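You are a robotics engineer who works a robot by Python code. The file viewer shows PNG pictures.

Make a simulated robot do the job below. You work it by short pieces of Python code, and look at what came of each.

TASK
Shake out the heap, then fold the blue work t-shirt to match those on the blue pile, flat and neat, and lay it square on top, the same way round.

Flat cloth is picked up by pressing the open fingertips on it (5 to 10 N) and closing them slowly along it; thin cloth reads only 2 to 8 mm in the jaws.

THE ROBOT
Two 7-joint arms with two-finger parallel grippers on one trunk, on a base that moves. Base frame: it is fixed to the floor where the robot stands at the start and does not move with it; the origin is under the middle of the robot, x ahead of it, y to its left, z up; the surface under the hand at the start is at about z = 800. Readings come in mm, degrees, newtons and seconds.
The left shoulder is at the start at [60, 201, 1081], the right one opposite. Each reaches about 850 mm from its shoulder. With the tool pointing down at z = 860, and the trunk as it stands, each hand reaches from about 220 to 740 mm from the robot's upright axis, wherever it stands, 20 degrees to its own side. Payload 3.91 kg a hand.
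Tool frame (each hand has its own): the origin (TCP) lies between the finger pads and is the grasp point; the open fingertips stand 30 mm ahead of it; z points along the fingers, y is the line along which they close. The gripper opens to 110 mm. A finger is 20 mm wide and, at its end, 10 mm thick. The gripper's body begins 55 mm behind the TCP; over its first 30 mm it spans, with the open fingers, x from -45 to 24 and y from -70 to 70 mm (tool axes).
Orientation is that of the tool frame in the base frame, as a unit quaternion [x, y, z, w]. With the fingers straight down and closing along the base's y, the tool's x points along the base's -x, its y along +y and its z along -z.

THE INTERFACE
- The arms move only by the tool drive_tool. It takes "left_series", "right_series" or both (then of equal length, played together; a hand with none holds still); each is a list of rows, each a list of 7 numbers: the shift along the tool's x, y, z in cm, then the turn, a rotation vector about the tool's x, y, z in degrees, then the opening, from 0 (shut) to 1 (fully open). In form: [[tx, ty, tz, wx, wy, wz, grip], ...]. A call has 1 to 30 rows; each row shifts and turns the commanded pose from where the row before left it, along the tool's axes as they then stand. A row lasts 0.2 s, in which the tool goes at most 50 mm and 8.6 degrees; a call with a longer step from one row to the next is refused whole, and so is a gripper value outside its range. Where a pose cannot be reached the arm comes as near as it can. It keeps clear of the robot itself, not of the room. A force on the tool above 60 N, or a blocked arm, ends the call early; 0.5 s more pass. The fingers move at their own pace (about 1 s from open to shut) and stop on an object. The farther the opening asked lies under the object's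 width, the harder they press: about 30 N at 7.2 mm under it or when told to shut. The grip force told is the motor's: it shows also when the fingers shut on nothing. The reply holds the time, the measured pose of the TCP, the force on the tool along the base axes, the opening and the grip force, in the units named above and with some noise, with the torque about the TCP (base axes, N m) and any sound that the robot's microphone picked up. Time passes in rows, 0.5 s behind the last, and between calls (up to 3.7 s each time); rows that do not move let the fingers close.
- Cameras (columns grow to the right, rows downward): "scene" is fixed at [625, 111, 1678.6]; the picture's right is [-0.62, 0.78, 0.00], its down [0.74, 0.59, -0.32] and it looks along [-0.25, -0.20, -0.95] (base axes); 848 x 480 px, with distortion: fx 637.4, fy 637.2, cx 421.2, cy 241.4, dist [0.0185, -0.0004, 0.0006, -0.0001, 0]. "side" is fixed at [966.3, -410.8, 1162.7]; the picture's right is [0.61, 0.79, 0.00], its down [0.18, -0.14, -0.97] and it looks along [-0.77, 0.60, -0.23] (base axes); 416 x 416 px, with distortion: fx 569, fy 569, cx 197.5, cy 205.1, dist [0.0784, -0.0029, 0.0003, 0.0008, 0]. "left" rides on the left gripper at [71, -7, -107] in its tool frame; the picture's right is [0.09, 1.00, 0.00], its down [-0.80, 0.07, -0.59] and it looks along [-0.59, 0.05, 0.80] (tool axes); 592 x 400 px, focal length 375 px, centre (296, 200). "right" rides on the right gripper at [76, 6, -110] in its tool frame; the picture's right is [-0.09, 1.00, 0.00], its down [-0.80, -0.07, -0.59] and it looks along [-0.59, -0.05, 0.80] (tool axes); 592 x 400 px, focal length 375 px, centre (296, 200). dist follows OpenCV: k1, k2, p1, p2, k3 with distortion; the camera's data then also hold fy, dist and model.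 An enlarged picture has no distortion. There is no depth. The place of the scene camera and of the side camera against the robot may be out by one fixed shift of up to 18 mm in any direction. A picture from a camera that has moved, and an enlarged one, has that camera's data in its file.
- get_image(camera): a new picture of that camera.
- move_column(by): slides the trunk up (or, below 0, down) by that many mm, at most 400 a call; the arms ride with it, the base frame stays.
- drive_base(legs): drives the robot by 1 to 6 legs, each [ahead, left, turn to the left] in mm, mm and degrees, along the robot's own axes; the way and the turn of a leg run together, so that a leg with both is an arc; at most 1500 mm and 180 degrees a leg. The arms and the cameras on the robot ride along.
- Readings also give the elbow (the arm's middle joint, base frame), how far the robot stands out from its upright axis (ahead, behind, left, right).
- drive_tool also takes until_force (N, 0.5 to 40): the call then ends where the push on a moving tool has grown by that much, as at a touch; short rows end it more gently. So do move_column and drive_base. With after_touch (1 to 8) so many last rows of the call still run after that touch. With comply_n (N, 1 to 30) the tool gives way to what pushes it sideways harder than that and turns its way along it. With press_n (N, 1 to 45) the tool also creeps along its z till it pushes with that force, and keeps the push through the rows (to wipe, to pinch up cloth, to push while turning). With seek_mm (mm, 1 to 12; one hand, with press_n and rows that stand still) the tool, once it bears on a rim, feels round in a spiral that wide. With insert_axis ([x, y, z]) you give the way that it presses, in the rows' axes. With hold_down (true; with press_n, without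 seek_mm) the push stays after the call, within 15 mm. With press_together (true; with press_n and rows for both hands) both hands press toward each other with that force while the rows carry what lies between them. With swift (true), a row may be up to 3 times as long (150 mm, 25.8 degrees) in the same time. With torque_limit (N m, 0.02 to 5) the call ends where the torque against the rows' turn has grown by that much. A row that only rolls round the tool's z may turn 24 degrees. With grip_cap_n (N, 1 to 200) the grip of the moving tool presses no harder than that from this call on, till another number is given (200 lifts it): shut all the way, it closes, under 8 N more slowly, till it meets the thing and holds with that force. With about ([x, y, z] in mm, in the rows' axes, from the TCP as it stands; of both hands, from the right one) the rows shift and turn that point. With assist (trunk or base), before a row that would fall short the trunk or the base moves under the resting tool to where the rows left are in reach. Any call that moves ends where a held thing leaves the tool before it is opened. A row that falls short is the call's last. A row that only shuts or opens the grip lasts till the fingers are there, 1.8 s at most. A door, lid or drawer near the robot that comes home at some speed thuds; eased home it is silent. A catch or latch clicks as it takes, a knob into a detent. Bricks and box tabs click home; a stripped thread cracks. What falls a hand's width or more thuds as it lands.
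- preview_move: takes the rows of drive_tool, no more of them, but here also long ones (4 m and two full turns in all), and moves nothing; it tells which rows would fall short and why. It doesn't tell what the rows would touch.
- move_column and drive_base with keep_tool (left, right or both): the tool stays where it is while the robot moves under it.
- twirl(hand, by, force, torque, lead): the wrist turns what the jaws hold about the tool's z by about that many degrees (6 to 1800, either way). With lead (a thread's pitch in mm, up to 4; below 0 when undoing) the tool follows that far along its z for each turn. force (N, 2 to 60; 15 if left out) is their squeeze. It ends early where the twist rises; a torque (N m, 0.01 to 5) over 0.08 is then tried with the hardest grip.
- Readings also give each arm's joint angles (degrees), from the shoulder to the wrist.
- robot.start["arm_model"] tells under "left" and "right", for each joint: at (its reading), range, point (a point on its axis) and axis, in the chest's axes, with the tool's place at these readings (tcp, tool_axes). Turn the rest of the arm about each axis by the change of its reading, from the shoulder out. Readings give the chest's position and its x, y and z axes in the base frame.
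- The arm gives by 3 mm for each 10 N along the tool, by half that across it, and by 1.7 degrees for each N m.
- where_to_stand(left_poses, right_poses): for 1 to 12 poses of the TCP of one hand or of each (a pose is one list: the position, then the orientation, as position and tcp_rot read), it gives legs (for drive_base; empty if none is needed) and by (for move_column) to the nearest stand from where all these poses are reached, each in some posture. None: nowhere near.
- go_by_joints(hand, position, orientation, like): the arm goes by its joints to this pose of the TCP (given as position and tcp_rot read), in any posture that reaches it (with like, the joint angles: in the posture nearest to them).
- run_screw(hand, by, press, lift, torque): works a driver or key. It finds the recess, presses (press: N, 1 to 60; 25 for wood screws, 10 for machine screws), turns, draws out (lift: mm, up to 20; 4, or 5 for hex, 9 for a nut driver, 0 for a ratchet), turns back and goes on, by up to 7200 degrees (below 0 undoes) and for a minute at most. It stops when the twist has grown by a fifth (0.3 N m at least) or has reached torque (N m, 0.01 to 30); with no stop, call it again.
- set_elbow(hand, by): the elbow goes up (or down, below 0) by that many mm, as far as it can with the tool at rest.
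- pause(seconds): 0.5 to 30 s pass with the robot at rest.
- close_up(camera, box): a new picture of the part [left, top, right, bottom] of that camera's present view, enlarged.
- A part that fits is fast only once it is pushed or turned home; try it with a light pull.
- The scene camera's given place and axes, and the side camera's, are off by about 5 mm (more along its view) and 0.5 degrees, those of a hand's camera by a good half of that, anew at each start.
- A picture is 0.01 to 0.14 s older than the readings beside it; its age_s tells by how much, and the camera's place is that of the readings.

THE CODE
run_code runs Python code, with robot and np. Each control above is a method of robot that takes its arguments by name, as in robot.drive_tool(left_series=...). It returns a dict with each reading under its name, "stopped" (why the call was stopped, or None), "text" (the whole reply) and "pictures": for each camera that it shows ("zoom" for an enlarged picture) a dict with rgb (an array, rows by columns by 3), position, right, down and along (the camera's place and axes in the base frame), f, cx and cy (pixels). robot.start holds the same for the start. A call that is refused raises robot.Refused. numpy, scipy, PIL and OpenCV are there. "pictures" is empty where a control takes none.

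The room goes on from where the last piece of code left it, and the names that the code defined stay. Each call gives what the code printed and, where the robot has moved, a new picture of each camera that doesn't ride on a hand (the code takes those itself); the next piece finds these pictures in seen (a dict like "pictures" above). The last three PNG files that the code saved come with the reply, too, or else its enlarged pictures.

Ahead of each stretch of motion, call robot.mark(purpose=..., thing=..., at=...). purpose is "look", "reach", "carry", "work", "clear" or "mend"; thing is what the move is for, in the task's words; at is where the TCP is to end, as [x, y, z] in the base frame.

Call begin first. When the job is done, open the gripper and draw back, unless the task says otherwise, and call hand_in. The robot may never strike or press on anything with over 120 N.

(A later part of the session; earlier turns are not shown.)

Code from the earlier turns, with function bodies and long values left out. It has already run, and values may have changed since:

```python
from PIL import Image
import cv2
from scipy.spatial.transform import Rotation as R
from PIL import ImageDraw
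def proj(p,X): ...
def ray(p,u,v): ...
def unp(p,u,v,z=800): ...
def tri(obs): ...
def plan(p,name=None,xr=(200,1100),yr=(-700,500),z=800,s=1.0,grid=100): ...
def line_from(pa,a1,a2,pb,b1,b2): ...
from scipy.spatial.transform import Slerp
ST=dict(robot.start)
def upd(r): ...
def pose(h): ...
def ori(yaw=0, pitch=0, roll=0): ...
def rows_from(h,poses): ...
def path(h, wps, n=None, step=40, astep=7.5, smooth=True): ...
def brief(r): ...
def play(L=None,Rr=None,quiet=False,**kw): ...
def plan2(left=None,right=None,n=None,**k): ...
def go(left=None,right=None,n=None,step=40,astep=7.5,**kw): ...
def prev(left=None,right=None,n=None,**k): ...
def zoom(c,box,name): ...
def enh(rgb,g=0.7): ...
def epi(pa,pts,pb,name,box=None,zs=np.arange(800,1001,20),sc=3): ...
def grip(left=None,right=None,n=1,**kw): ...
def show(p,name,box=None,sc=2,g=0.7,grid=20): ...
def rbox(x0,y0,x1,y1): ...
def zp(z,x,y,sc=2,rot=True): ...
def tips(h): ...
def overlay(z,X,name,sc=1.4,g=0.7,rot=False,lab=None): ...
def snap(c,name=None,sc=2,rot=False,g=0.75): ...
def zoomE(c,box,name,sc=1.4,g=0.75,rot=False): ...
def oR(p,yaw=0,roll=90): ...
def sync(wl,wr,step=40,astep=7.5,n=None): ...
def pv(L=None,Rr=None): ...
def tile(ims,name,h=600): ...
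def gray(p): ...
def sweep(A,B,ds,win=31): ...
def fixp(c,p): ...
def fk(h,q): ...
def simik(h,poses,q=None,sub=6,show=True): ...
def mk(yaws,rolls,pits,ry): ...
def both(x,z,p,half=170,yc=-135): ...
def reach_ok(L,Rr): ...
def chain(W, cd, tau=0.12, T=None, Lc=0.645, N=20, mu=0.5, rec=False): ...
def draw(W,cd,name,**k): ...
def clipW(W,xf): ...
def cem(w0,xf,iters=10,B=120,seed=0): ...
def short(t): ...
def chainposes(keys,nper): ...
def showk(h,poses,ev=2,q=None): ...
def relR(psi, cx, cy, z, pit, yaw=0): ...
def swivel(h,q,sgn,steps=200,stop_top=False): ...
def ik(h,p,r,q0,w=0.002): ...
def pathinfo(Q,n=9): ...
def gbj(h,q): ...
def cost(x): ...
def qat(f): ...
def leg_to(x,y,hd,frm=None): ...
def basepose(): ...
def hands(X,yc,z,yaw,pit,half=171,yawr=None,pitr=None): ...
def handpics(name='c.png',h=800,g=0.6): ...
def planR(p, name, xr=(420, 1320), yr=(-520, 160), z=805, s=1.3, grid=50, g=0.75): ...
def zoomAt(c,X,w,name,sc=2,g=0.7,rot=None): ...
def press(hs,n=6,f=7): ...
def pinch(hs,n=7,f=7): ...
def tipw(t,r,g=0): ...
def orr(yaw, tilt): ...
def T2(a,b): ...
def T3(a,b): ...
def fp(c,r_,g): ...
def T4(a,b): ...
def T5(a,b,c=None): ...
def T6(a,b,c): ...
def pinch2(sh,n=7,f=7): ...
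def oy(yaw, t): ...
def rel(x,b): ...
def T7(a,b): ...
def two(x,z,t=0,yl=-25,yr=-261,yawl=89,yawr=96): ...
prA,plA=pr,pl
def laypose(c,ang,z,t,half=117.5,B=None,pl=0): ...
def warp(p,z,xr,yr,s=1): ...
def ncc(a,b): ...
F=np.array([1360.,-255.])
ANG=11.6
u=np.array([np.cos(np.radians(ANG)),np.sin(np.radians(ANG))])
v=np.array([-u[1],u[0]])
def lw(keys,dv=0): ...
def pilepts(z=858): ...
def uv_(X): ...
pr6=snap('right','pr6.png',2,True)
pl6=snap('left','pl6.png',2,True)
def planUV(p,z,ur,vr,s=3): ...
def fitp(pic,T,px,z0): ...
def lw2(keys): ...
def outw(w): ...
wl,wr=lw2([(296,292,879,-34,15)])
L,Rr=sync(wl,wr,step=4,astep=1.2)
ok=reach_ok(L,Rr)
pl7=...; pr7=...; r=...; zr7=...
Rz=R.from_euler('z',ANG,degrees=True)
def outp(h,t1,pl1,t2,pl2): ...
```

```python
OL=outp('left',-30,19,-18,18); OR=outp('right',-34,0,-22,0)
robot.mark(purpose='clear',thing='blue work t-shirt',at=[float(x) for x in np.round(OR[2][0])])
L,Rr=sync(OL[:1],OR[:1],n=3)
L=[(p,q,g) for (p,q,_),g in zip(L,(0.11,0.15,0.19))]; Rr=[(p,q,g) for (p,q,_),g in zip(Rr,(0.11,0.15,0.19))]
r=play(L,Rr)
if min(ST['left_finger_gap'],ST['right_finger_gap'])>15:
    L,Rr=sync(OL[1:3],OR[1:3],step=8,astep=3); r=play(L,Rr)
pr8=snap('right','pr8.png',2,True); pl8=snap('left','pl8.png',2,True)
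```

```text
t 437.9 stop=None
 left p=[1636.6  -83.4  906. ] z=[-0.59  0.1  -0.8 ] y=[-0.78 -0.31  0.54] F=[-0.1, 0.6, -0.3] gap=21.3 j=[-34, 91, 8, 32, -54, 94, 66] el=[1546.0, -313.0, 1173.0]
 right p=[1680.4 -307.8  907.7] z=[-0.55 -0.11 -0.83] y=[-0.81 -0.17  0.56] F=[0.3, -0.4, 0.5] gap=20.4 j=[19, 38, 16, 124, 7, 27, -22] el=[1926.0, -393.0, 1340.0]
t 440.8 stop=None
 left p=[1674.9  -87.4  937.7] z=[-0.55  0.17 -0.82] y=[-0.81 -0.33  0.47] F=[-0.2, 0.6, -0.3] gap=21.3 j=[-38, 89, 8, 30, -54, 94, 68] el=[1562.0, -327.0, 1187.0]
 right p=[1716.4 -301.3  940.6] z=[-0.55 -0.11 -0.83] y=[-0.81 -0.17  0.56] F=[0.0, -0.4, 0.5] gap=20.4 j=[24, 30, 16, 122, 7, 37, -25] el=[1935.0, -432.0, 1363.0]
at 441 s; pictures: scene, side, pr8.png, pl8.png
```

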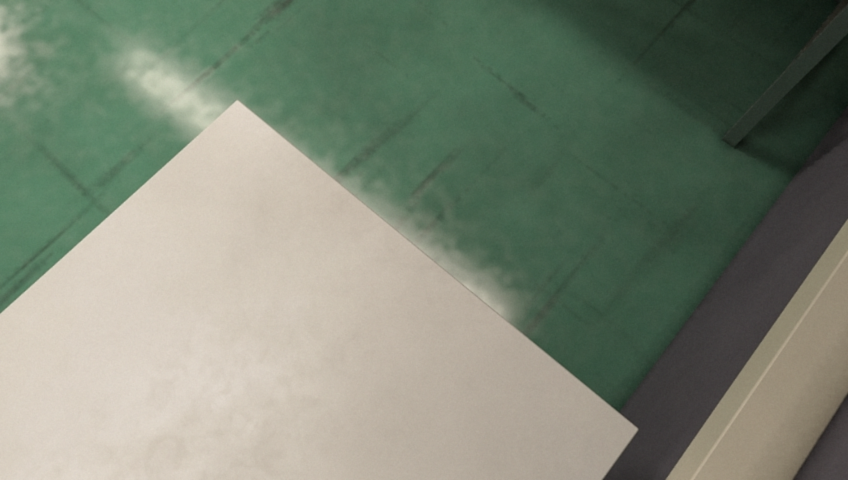

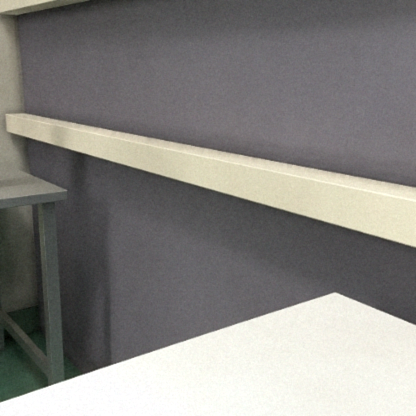

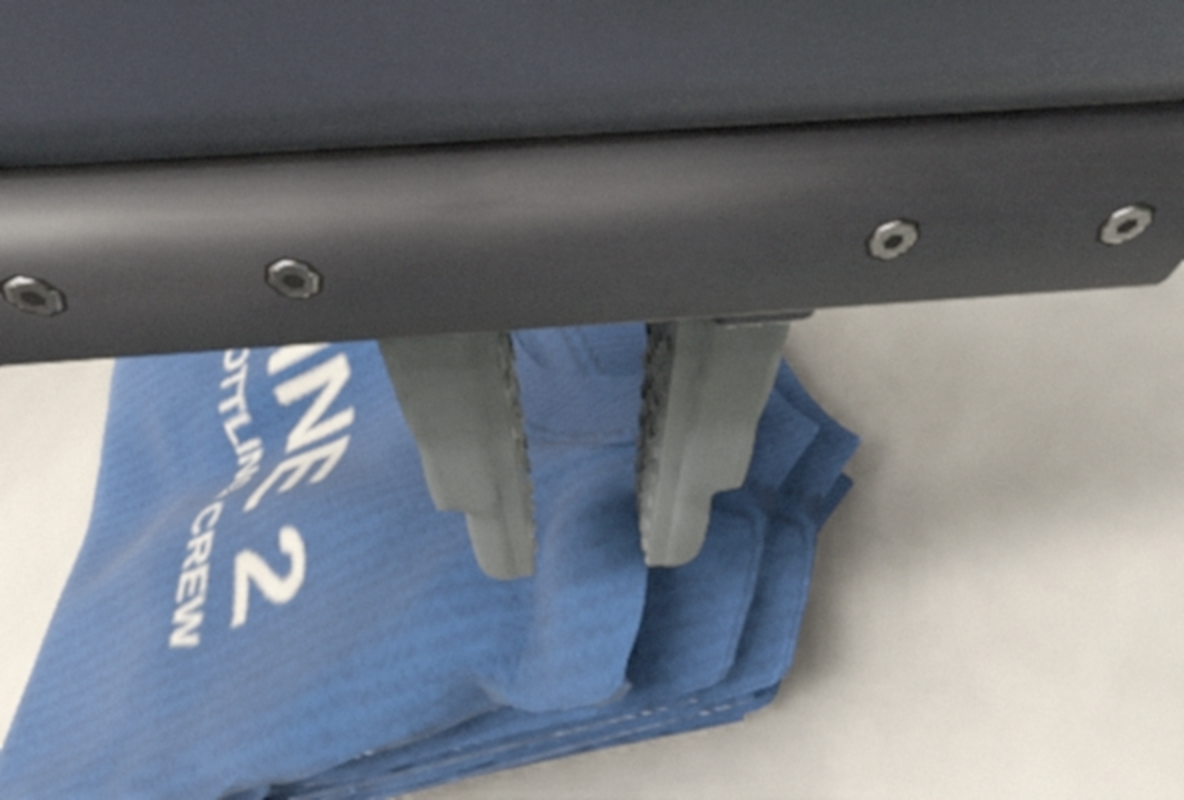

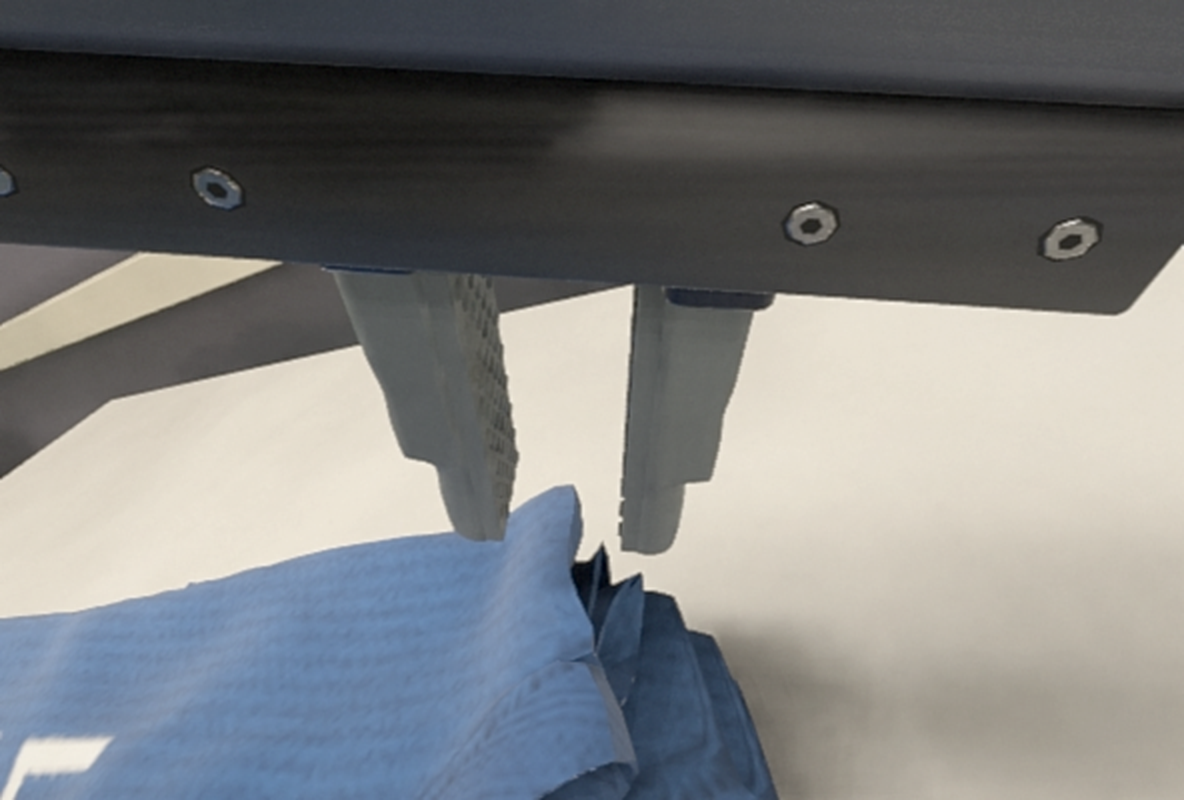

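```python
def XY(uu,vv,z): return np.r_[F+uu*u+vv*v,z]
def camat(h,p,r_):
    pic=dict({'left':pl8,'right':pr8}[h]); p0,r0=pose(h); D=r_*r0.inv()
    pic['position']=p+D.apply(pic['position']-p0)
    for k in('right','down','along'): pic[k]=D.apply(pic[k])
    return pic
def vis(h,p,r_):
    c=camat(h,p,r_); return [np.round(np.array([1183,799])-2*proj(c,XY(*q))).astype(int).tolist() for q in[(-10,140,885),(350,140,885),(350,-140,885),(-10,-140,885),(170,-140,802)]]
rr=lambda t,pl: Rz*R.from_euler('x',pl,degrees=True)*oy(90,t)
ER=(XY(215,-175,1190),rr(-6,0),1.0); EL=(XY(-30,-130,1170),rr(24,0),1.0)
print(vis('right',*ER[:2])); print(vis('left',*EL[:2]))
WL=[(OL[3][0],OL[3][1],0.3),(XY(170,30,1110),rr(0,10),0.8),EL]; WR=[(OR[3][0],OR[3][1],0.3),(XY(290,-145,1100),rr(-14,0),0.8),ER]
L,Rr=sync(WL,WR,step=35,astep=6); print(len(L),reach_ok(L,Rr)); showk('left',L,2); print(); showk('right',Rr,2)
```

```text
[[301, 353], [773, 287], [898, 667], [228, 749], [577, 742]]
[[480, 312], [901, 462], [976, 864], [374, 761], [641, 831]]
16 (True, 'every row is in reach')
[-36  75  12  46 -52  85  69] el [ -54  324 1258] tcp [104 562 994]
[-30  59  15  67 -50  77  72] el [-125  308 1325] tcp [  56  530 1031]
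[-24  45  19  82 -46  72  70] el [-193  277 1368] tcp [   7  497 1067]
[-16  32  22  92 -39  69  63] el [-253  231 1397] tcp [ -41  465 1103]
[ -7  19  26 103 -30  64  55] el [-298  165 1417] tcp [ -85  416 1123]
[  3   4  26 112 -16  62  40] el [-317   81 1428] tcp [-128  365 1139]
[  8 -10  19 118  -1  66  21] el [-305   -1 1428] tcp [-171  313 1154]
[ 11 -21   7 120   6  76   4] el [-286  -62 1416] tcp [-214  261 1170]

[  9  19  12 123  -3  43  -6] el [ 328  170 1406] tcp [146 349 997]
[  4  13  13 123  -4  48   1] el [ 320  140 1418] tcp [ 133  337 1030]
[ -1   9  15 123  -6  53   9] el [ 317  114 1425] tcp [ 119  325 1062]
[ -5   5  18 121  -7  59  16] el [ 316   93 1428] tcp [ 105  313 1094]
[ -9   4  21 119  -8  64  23] el [ 316   84 1429] tcp [  88  302 1119]
[-13   3  24 116  -9  69  30] el [ 315   82 1429] tcp [  70  290 1143]
[-16   4  27 112 -10  74  36] el [ 313   85 1430] tcp [  52  278 1166]
[-20   5  30 108 -11  79  42] el [ 308   92 1431] tcp [  35  267 1190]
at 441 s; pictures: scene, side
```

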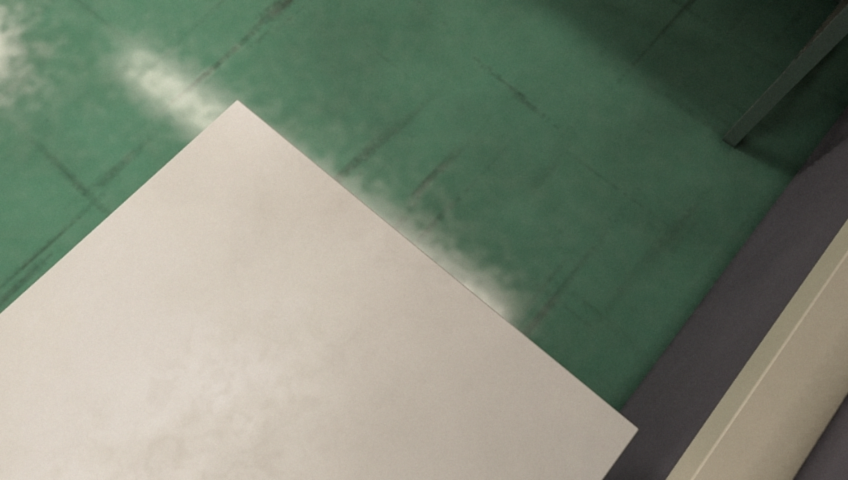

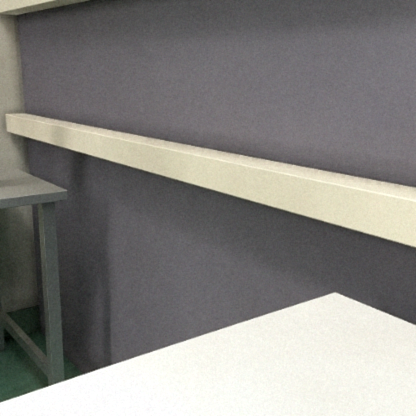

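```python
ER=(XY(200,-175,1215),rr(-4,2),1.0); EL=(XY(-40,-150,1200),rr(24,2),1.0)
print(vis('right',*ER[:2])); print(vis('left',*EL[:2]))
WL=[(OL[3][0],OL[3][1],0.3),(XY(170,20,1120),rr(0,10),0.8),EL]; WR=[(OR[3][0],OR[3][1],0.3),(XY(285,-145,1110),rr(-14,1),0.8),ER]
L,Rr=sync(WL,WR,step=35,astep=6); ok=reach_ok(L,Rr); print(len(L),ok)
if ok[0]:
    robot.mark(purpose='clear',thing='blue work t-shirt',at=[float(x) for x in np.round(ER[0])])
    r=play(L,Rr)
    pr9=snap('right','pr9.png',2,True); pl9=snap('left','pl9.png',2,True)
    overlay(pr9,pilepts(),'pr9o.png',2,0.75,True)
```

```text
[[318, 386], [776, 334], [898, 704], [247, 778], [584, 775]]
[[479, 341], [875, 477], [947, 851], [387, 754], [634, 826]]
17 (True, 'every row is in reach')
t 445.2 stop=None
 left p=[1350.2 -410.7 1198.9] z=[ 0.39  0.11 -0.91] y=[-0.9  -0.17 -0.41] F=[-0.2, -0.1, -0.1] gap=107.5 j=[6, -27, 4, 118, 5, 82, 7] el=[1283.0, -746.0, 1400.0]
 right p=[1590.8 -386.8 1215.2] z=[-0.08  0.02 -1.  ] y=[-0.98 -0.2   0.07] F=[-0.2, -0.2, 0.1] gap=110.0 j=[-23, 6, 31, 104, -13, 83, 47] el=[1873.0, -554.0, 1432.0]
at 445 s; pictures: scene, side, pr9.png, pl9.png, pr9o.png
```

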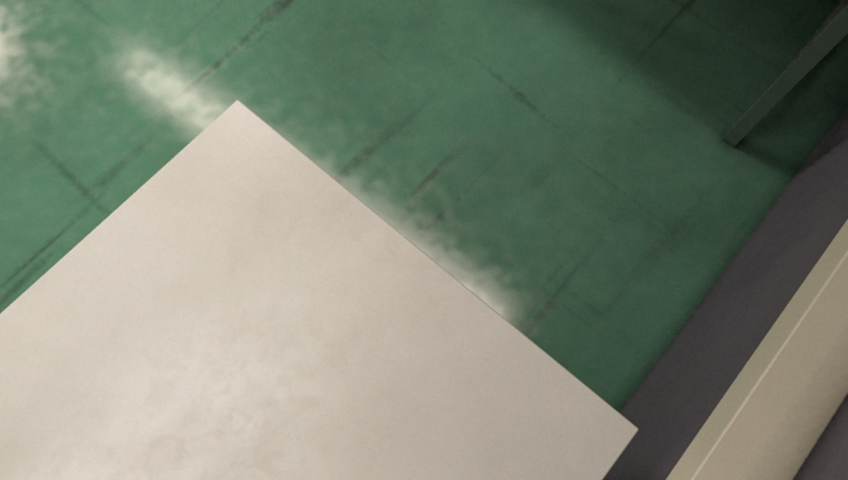

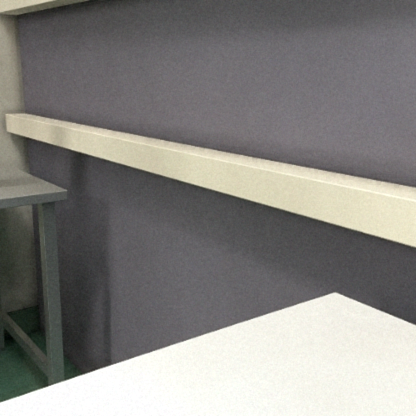

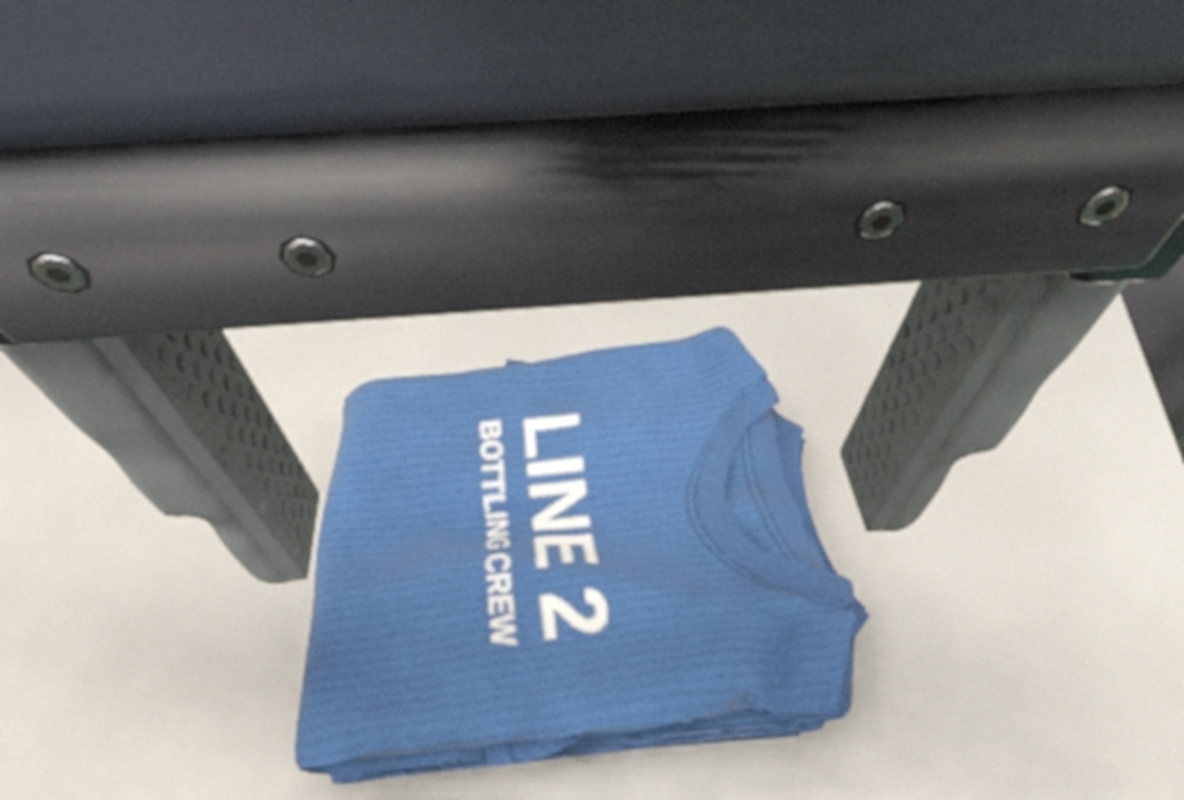

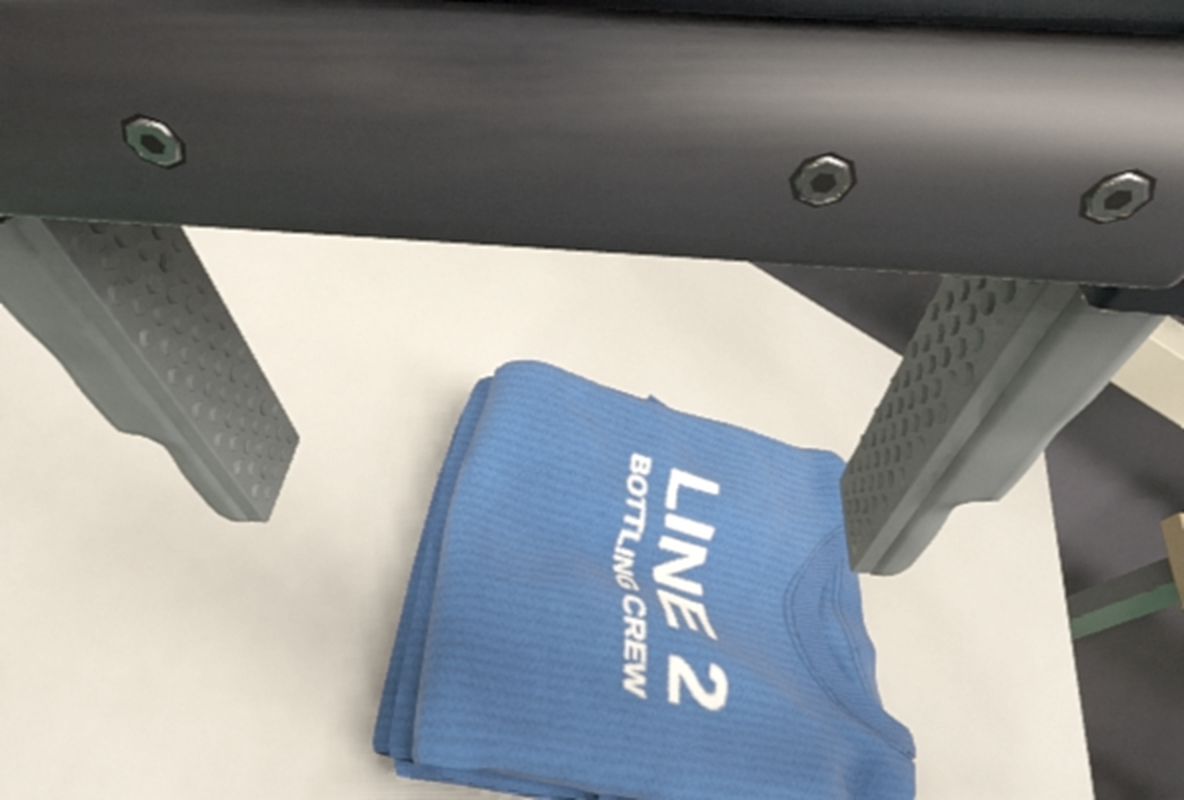

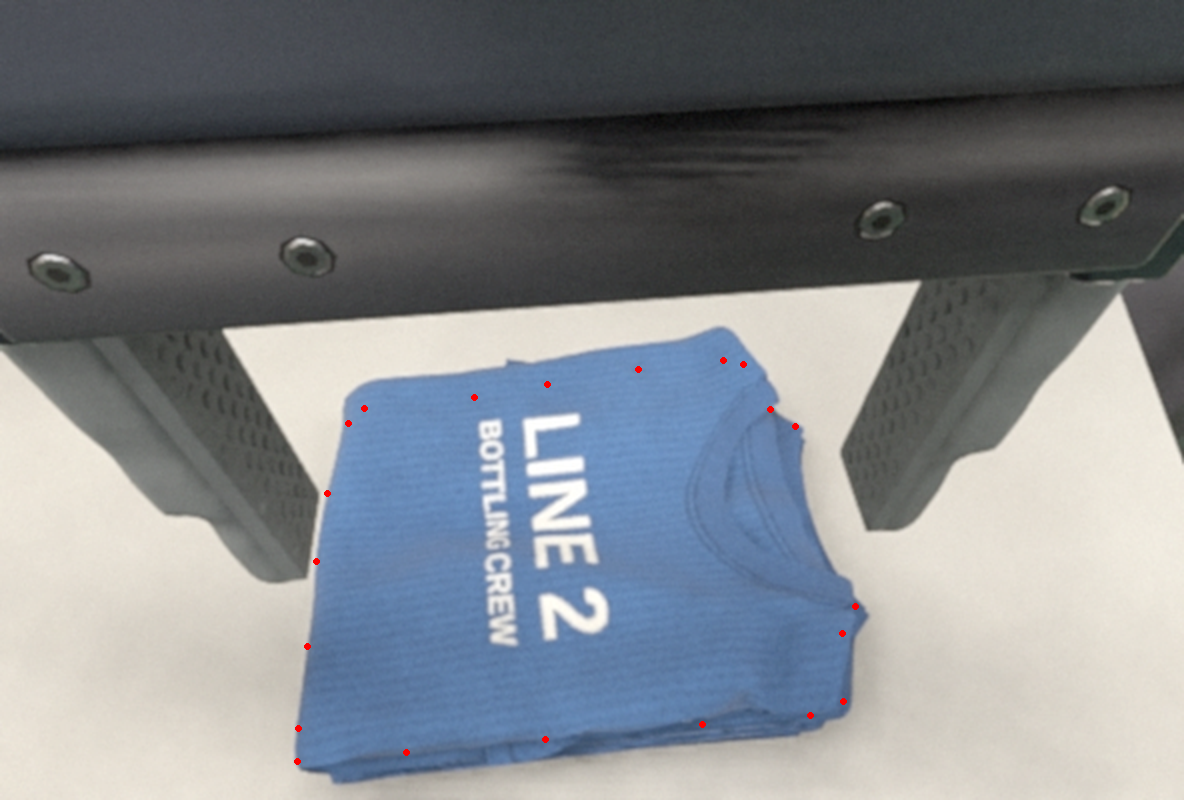

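```python
zr9=zoomE('right',[110,0,480,250],'zr9.png',2,0.75,True)
zl9=zoomE('left',[90,0,440,236],'zl9.png',2,0.75,True)
ur=(-30,380); vr=(-170,170)
def gray(a):
    a=a.astype(np.float32).mean(-1); return cv2.GaussianBlur(a,(0,0),1.0)-cv2.GaussianBlur(a,(0,0),6)
zs_=np.arange(850,925,2.); C=[]
for z in zs_:
    a=gray(planUV(zr9,z,ur,vr,1.5)); b=gray(planUV(zl9,z,ur,vr,1.5)); G=lambda x:cv2.GaussianBlur(x,(0,0),14)
    C.append(G(a*b)/np.sqrt(G(a*a)*G(b*b)+1e-6))
C=np.array(C); Hh=zs_[C.argmax(0)]; Q=C.max(0)
for vv in range(120,-121,-30):
    print(vv,' '.join(('%3d'%Hh[int((vr[1]-vv)*1.5),int((uu-ur[0])*1.5)] if Q[int((vr[1]-vv)*1.5),int((uu-ur[0])*1.5)]>0.45 else ' - ') for uu in range(20,330,20)))
im=Image.fromarray(enh(planUV(zr9,884,ur,vr,2.4),0.75)); D=ImageDraw.Draw(im)
pp=[((np.array(p[:2])-F)@u,(np.array(p[:2])-F)@v) for p in pilepts()]
D.line([((a-ur[0])*2.4,(vr[1]-b)*2.4) for a,b in pp+pp[:1]],fill='red'); im.save('q1.png')
```

```text
120 884 890 912 910 882 878 876 884 886 886 902 904 890 882  -   - 
90  -  854 924 924 886 886 886 886 884 884 924 880 876 874  -   - 
60  -  886 888 886 882 882 880 880 882 884 882 874 870 870  -   - 
30  -  874 870 870 872 876 876 866 864 864 864 860 862 864 864  - 
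0  -  870 866 866 864 864 864 864 862 860 860 860 862 866  -   - 
-30  -  866 868 868 878 878 878 874 870 868 870 864 864 864 870  - 
-60  -  864 878 878 878 878 878 876 878 878 878 878 866 866 870  - 
-90  -  862 876 876 878 878 876 874 874 876 878 878 878 876 878  - 
-120  -  874 880 878 878 880 880  -   -   -   -   -   -   -   -   -
at 445 s; pictures: zr9.png, zl9.png, q1.png
```

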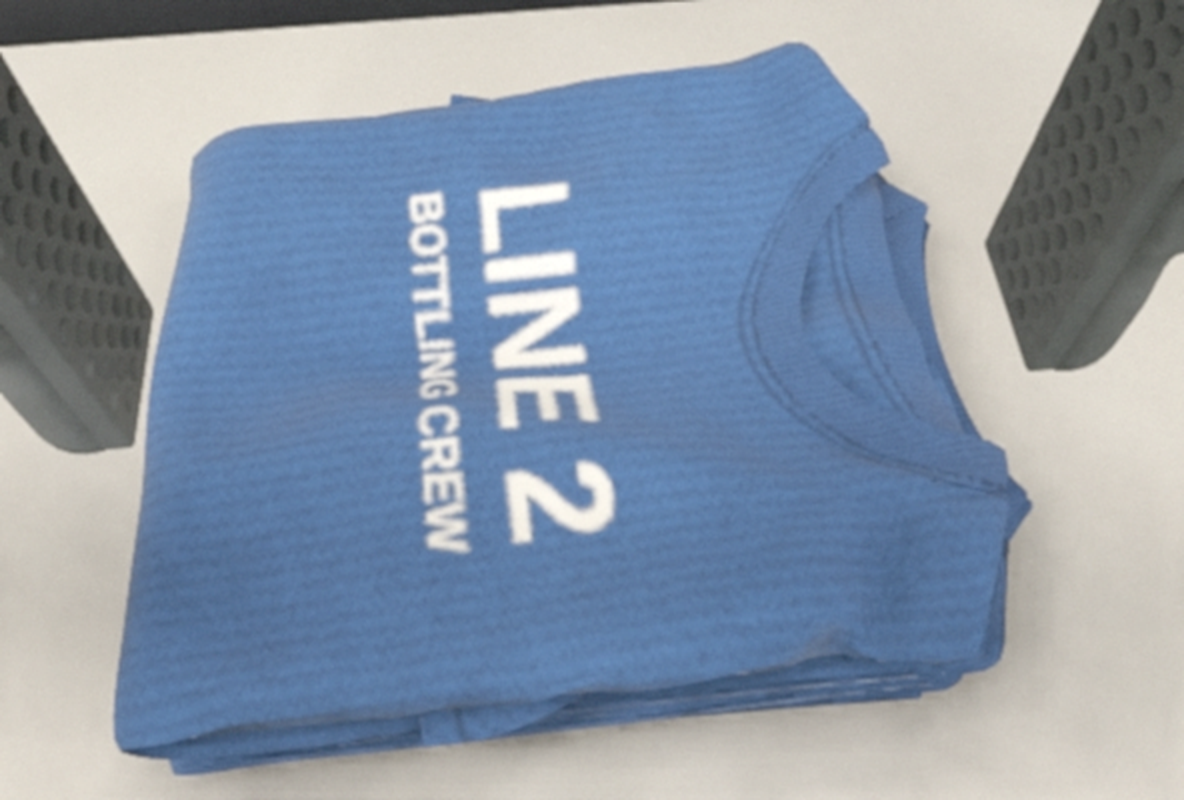

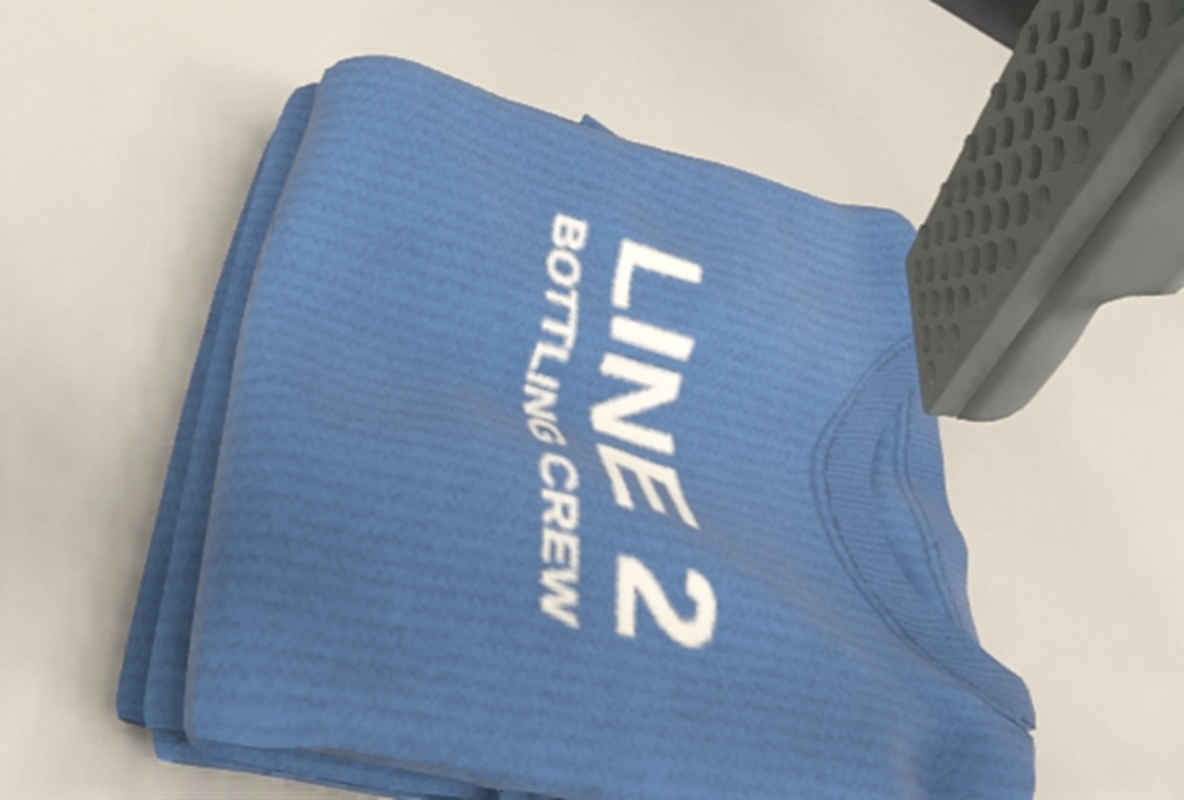

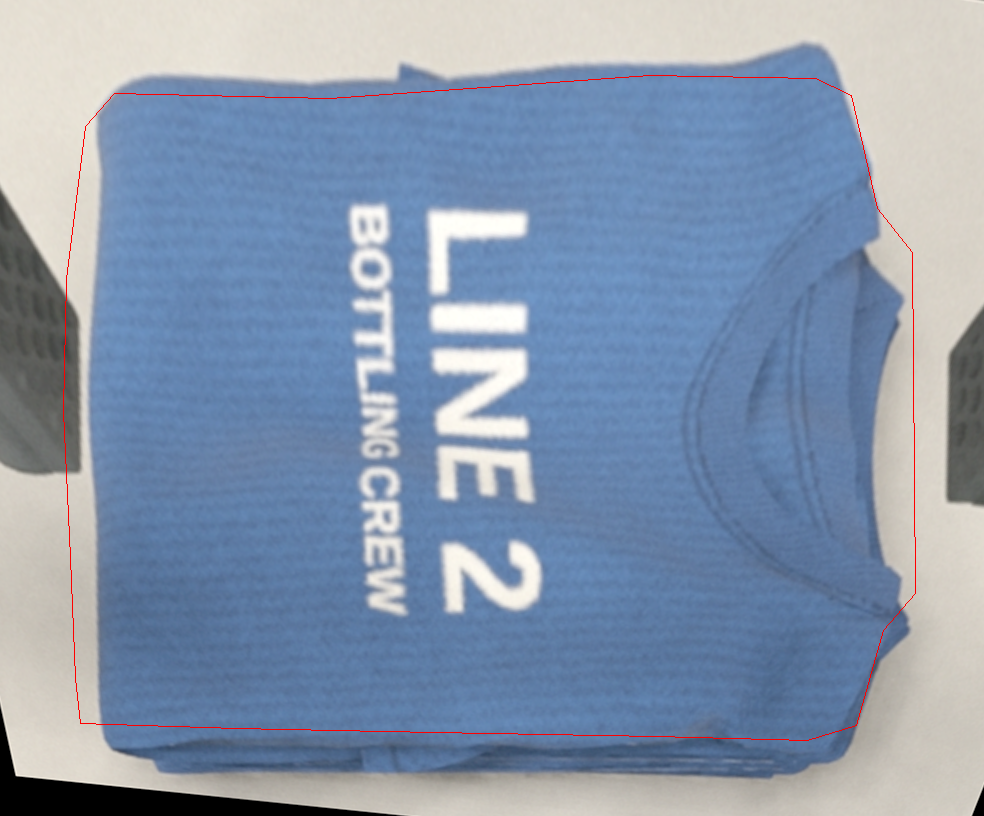

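```python
for nm,ob in [('far shoulder',[zp(pl8,566,486),zp(zr9,797,43)]),
              ('far neck seam',[zp(pl8,594,655),zp(zr9,869,127)]),
              ('far cuff tip',[zp(zl9,586,114),zp(zr9,453,96)]),
              ('far fold corner',[zp(zl9,362,56),zp(zr9,232,130)]),
              ('near fold corner',[zp(zl9,190,738),zp(zr9,118,745)]),
              ('near neck seam',[zp(zl9,1031,728),zp(zr9,1008,494)]),
              ('near neck seam8',[zp(pr8,520,690),zp(zr9,905,660)]),
              ('L foot',[zp(zl9,622,238),zp(zr9,478,188)]),('2 foot',[zp(zl9,616,633),zp(zr9,511,544)]),
              ('near cuff',[zp(pr8,270,790),zp(zr9,420,716)])]:
    X,e=tri(ob); print(nm,uv_(X),e)
zr10=zoomE('right',[150,0,460,110],'zr10.png',2,0.7,True)
zr11=zoomE('right',[170,150,320,251],'zr11.png',2,0.7,True)
```

```text
far shoulder [306. 137. 899.] [array([ 0. , -0.3]), array([-0.1,  0.1])]
far neck seam [328.  84. 897.] [array([-0.3, -4. ]), array([0.1, 1.6])]
far cuff tip [136. 153. 873.] [array([ 0.2, -0.5]), array([-0. ,  0.5])]
far fold corner [ 25. 144. 874.] [array([-0.7,  1.8]), array([-0.3, -1.7])]
near fold corner [  10. -138.  872.] [array([-0.4,  1.2]), array([ 0.1, -1. ])]
near neck seam [345. -83. 873.] [array([ 0.2, -1.2]), array([0.1, 1.3])]
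near neck seam8 [ 288. -141.  894.] [array([-0.7, -6.4]), array([0.4, 4.5])]
L foot [148.  81. 887.] [array([-0.2,  0.7]), array([-0.1, -0.6])]
2 foot [154. -81. 875.] [array([ 0.1, -0.4]), array([-0.1,  0.4])]
near cuff [ 110. -126.  828.] [array([-0. , -1.8]), array([-0.1,  1.9])]
at 445 s; pictures: zr10.png, zr11.png
```

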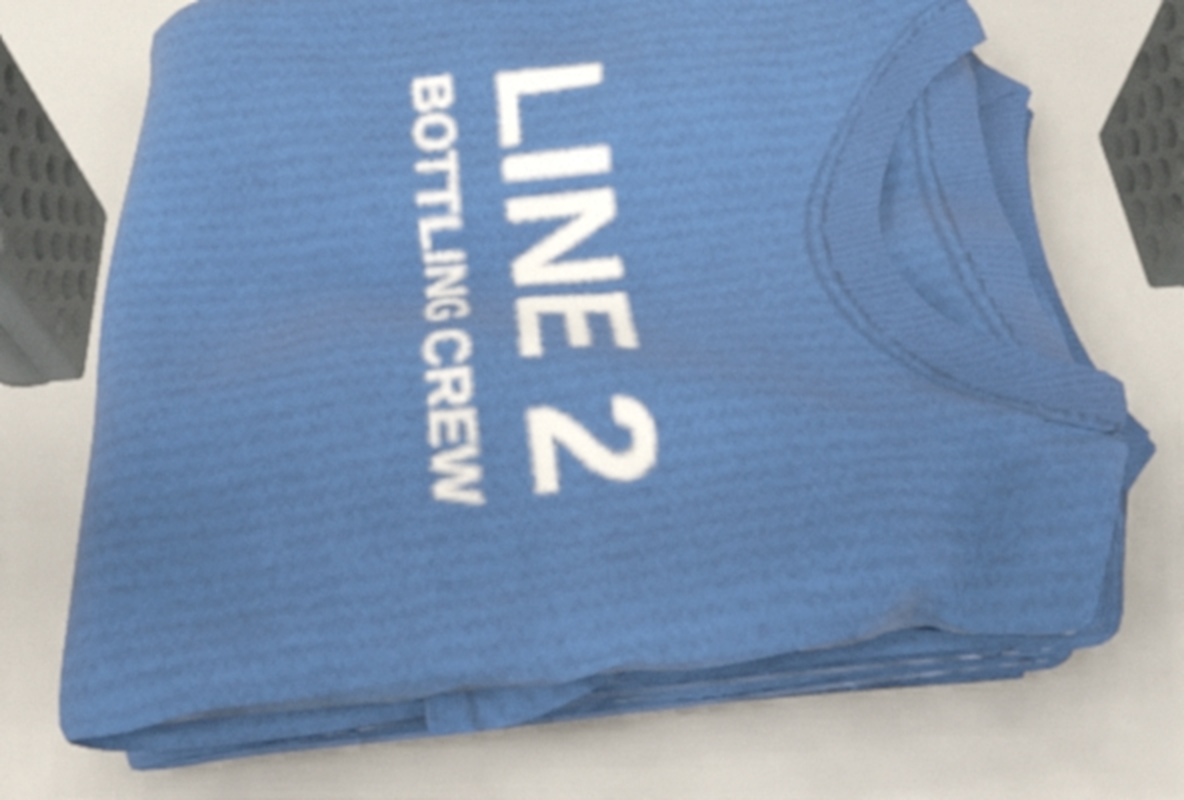

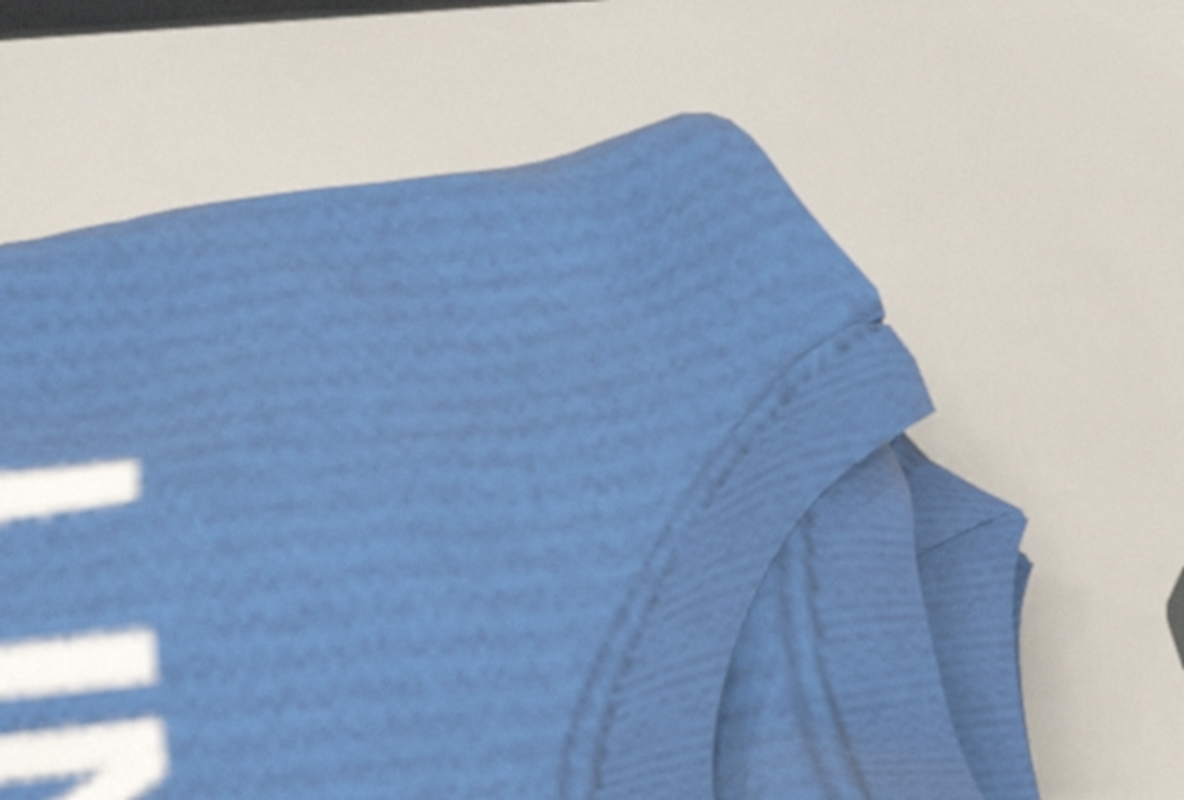

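```python
def onv(pic,x,y,vv):
    p,a,b=zp(pic,x,y); d=ray(p,a,b); o=p['position']; t=(vv-(o[:2]-F)@v)/(d[:2]@v); return uv_(o+t*d)
for nm,q,vv in [('top corner',(566,486),137),('edge 450',(450,533),138),('edge 300',(300,556),138),('edge 150',(150,595),138),('hem a',(603,545),132),('hem b',(640,575),130),('pile corner',(668,594),138),('neck',(594,655),84),('collar',(633,765),62)]:
    print(nm,onv(pl8,*q,vv))
I=Image.fromarray(enh(pl8['rgb'],0.65)).rotate(180).crop((180,220,400,400)).resize((1100,900),Image.LANCZOS); I.save('q1.png')
I=Image.fromarray(enh(plA['rgb'],0.65)).rotate(180).crop((140,220,360,400)).resize((1100,900),Image.LANCZOS); I.save('q2.png')
print(plA['position'],plA['along'])
for z in (825,835,845,855): print(z,np.round(unp(*zp(plA,505,514),z=z)),np.round(unp(*zp(plA,350,551),z=z-12)))
```

```text
top corner [306. 137. 899.]
edge 450 [263. 138. 891.]
edge 300 [203. 138. 894.]
edge 150 [119. 138. 890.]
hem a [310. 132. 882.]
hem b [316. 130. 872.]
pile corner [315. 138. 855.]
neck [330.  84. 900.]
collar [343.  62. 901.]
[1145.7 -116.5 1055.7] [-0.1609  0.5932 -0.7889]
825 [1072.    6.  825.] [1011.   -4.  813.]
835 [1075.    1.  835.] [1017.   -8.  823.]
845 [1079.   -4.  845.] [1022.  -13.  833.]
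855 [1082.  -10.  855.] [1028.  -18.  843.]
at 445 s; pictures: q1.png, q2.png
```

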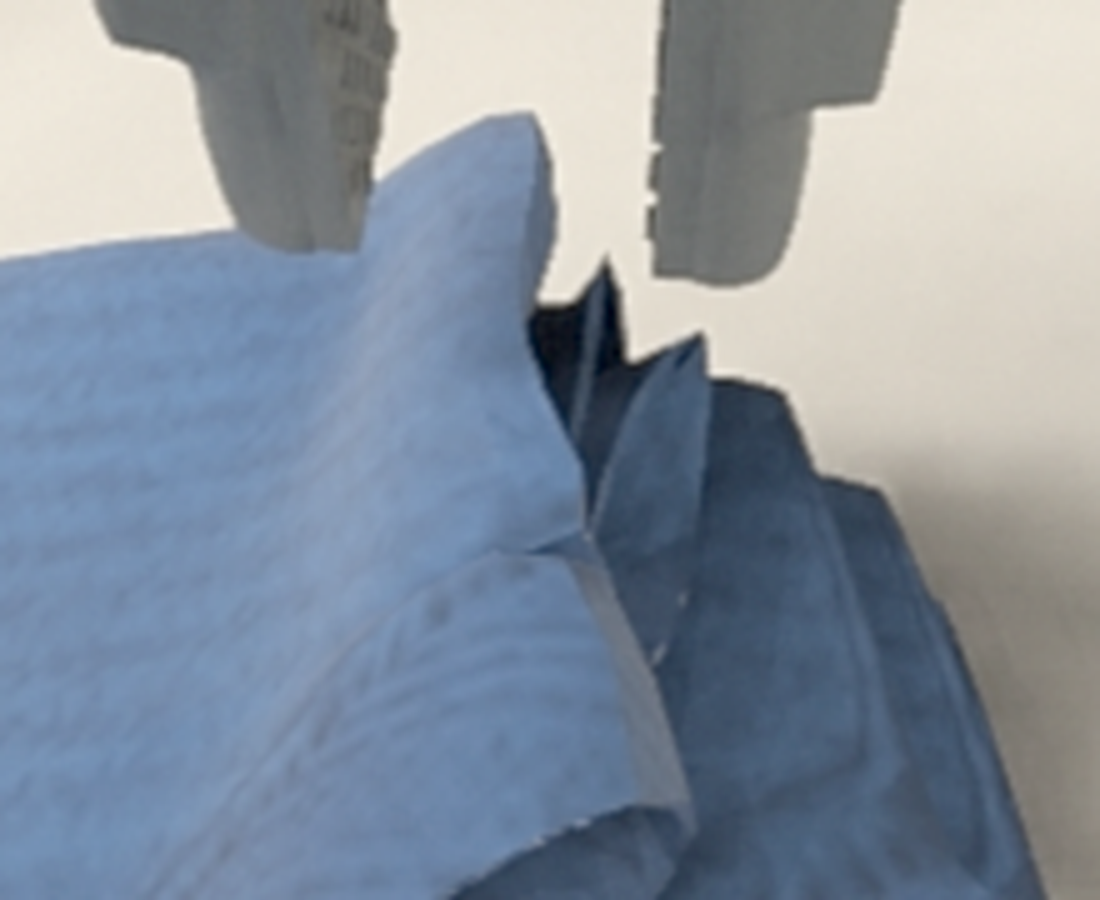

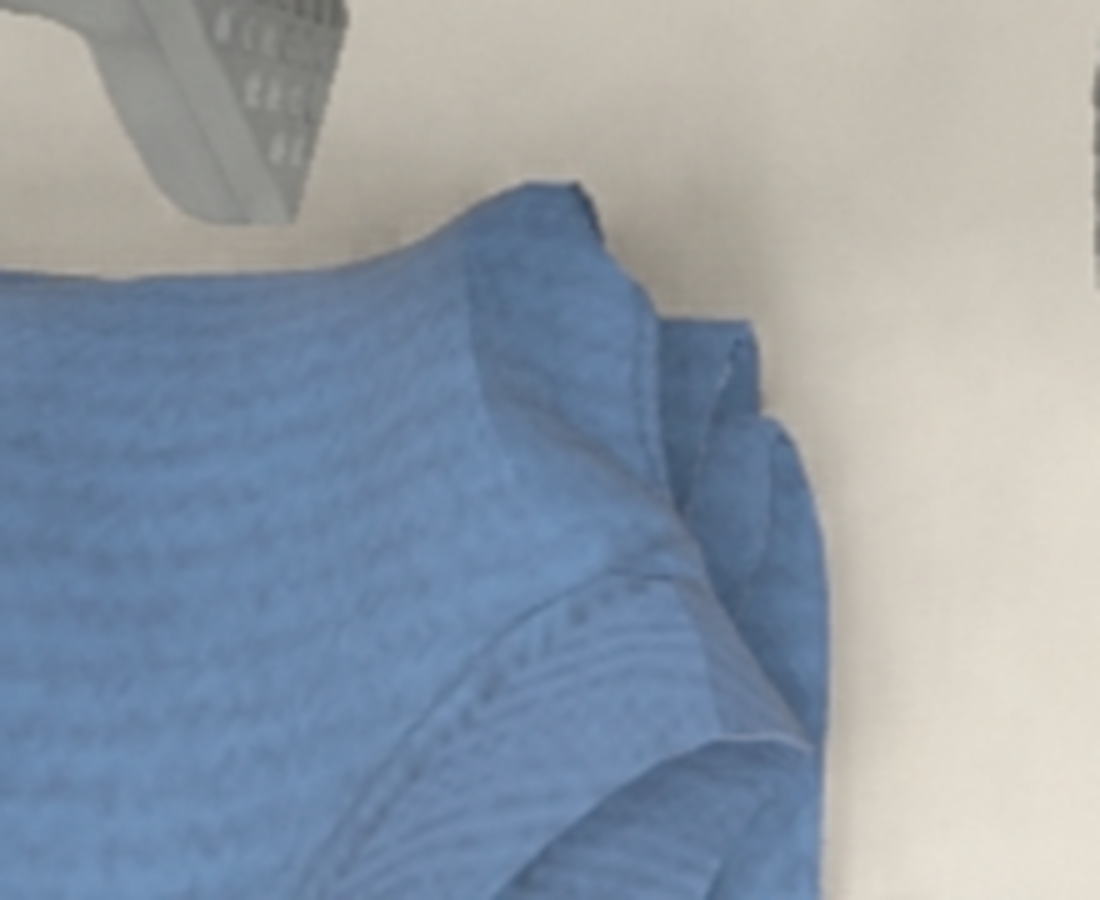

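Request:
hand_in()

```text
Handed in.
```

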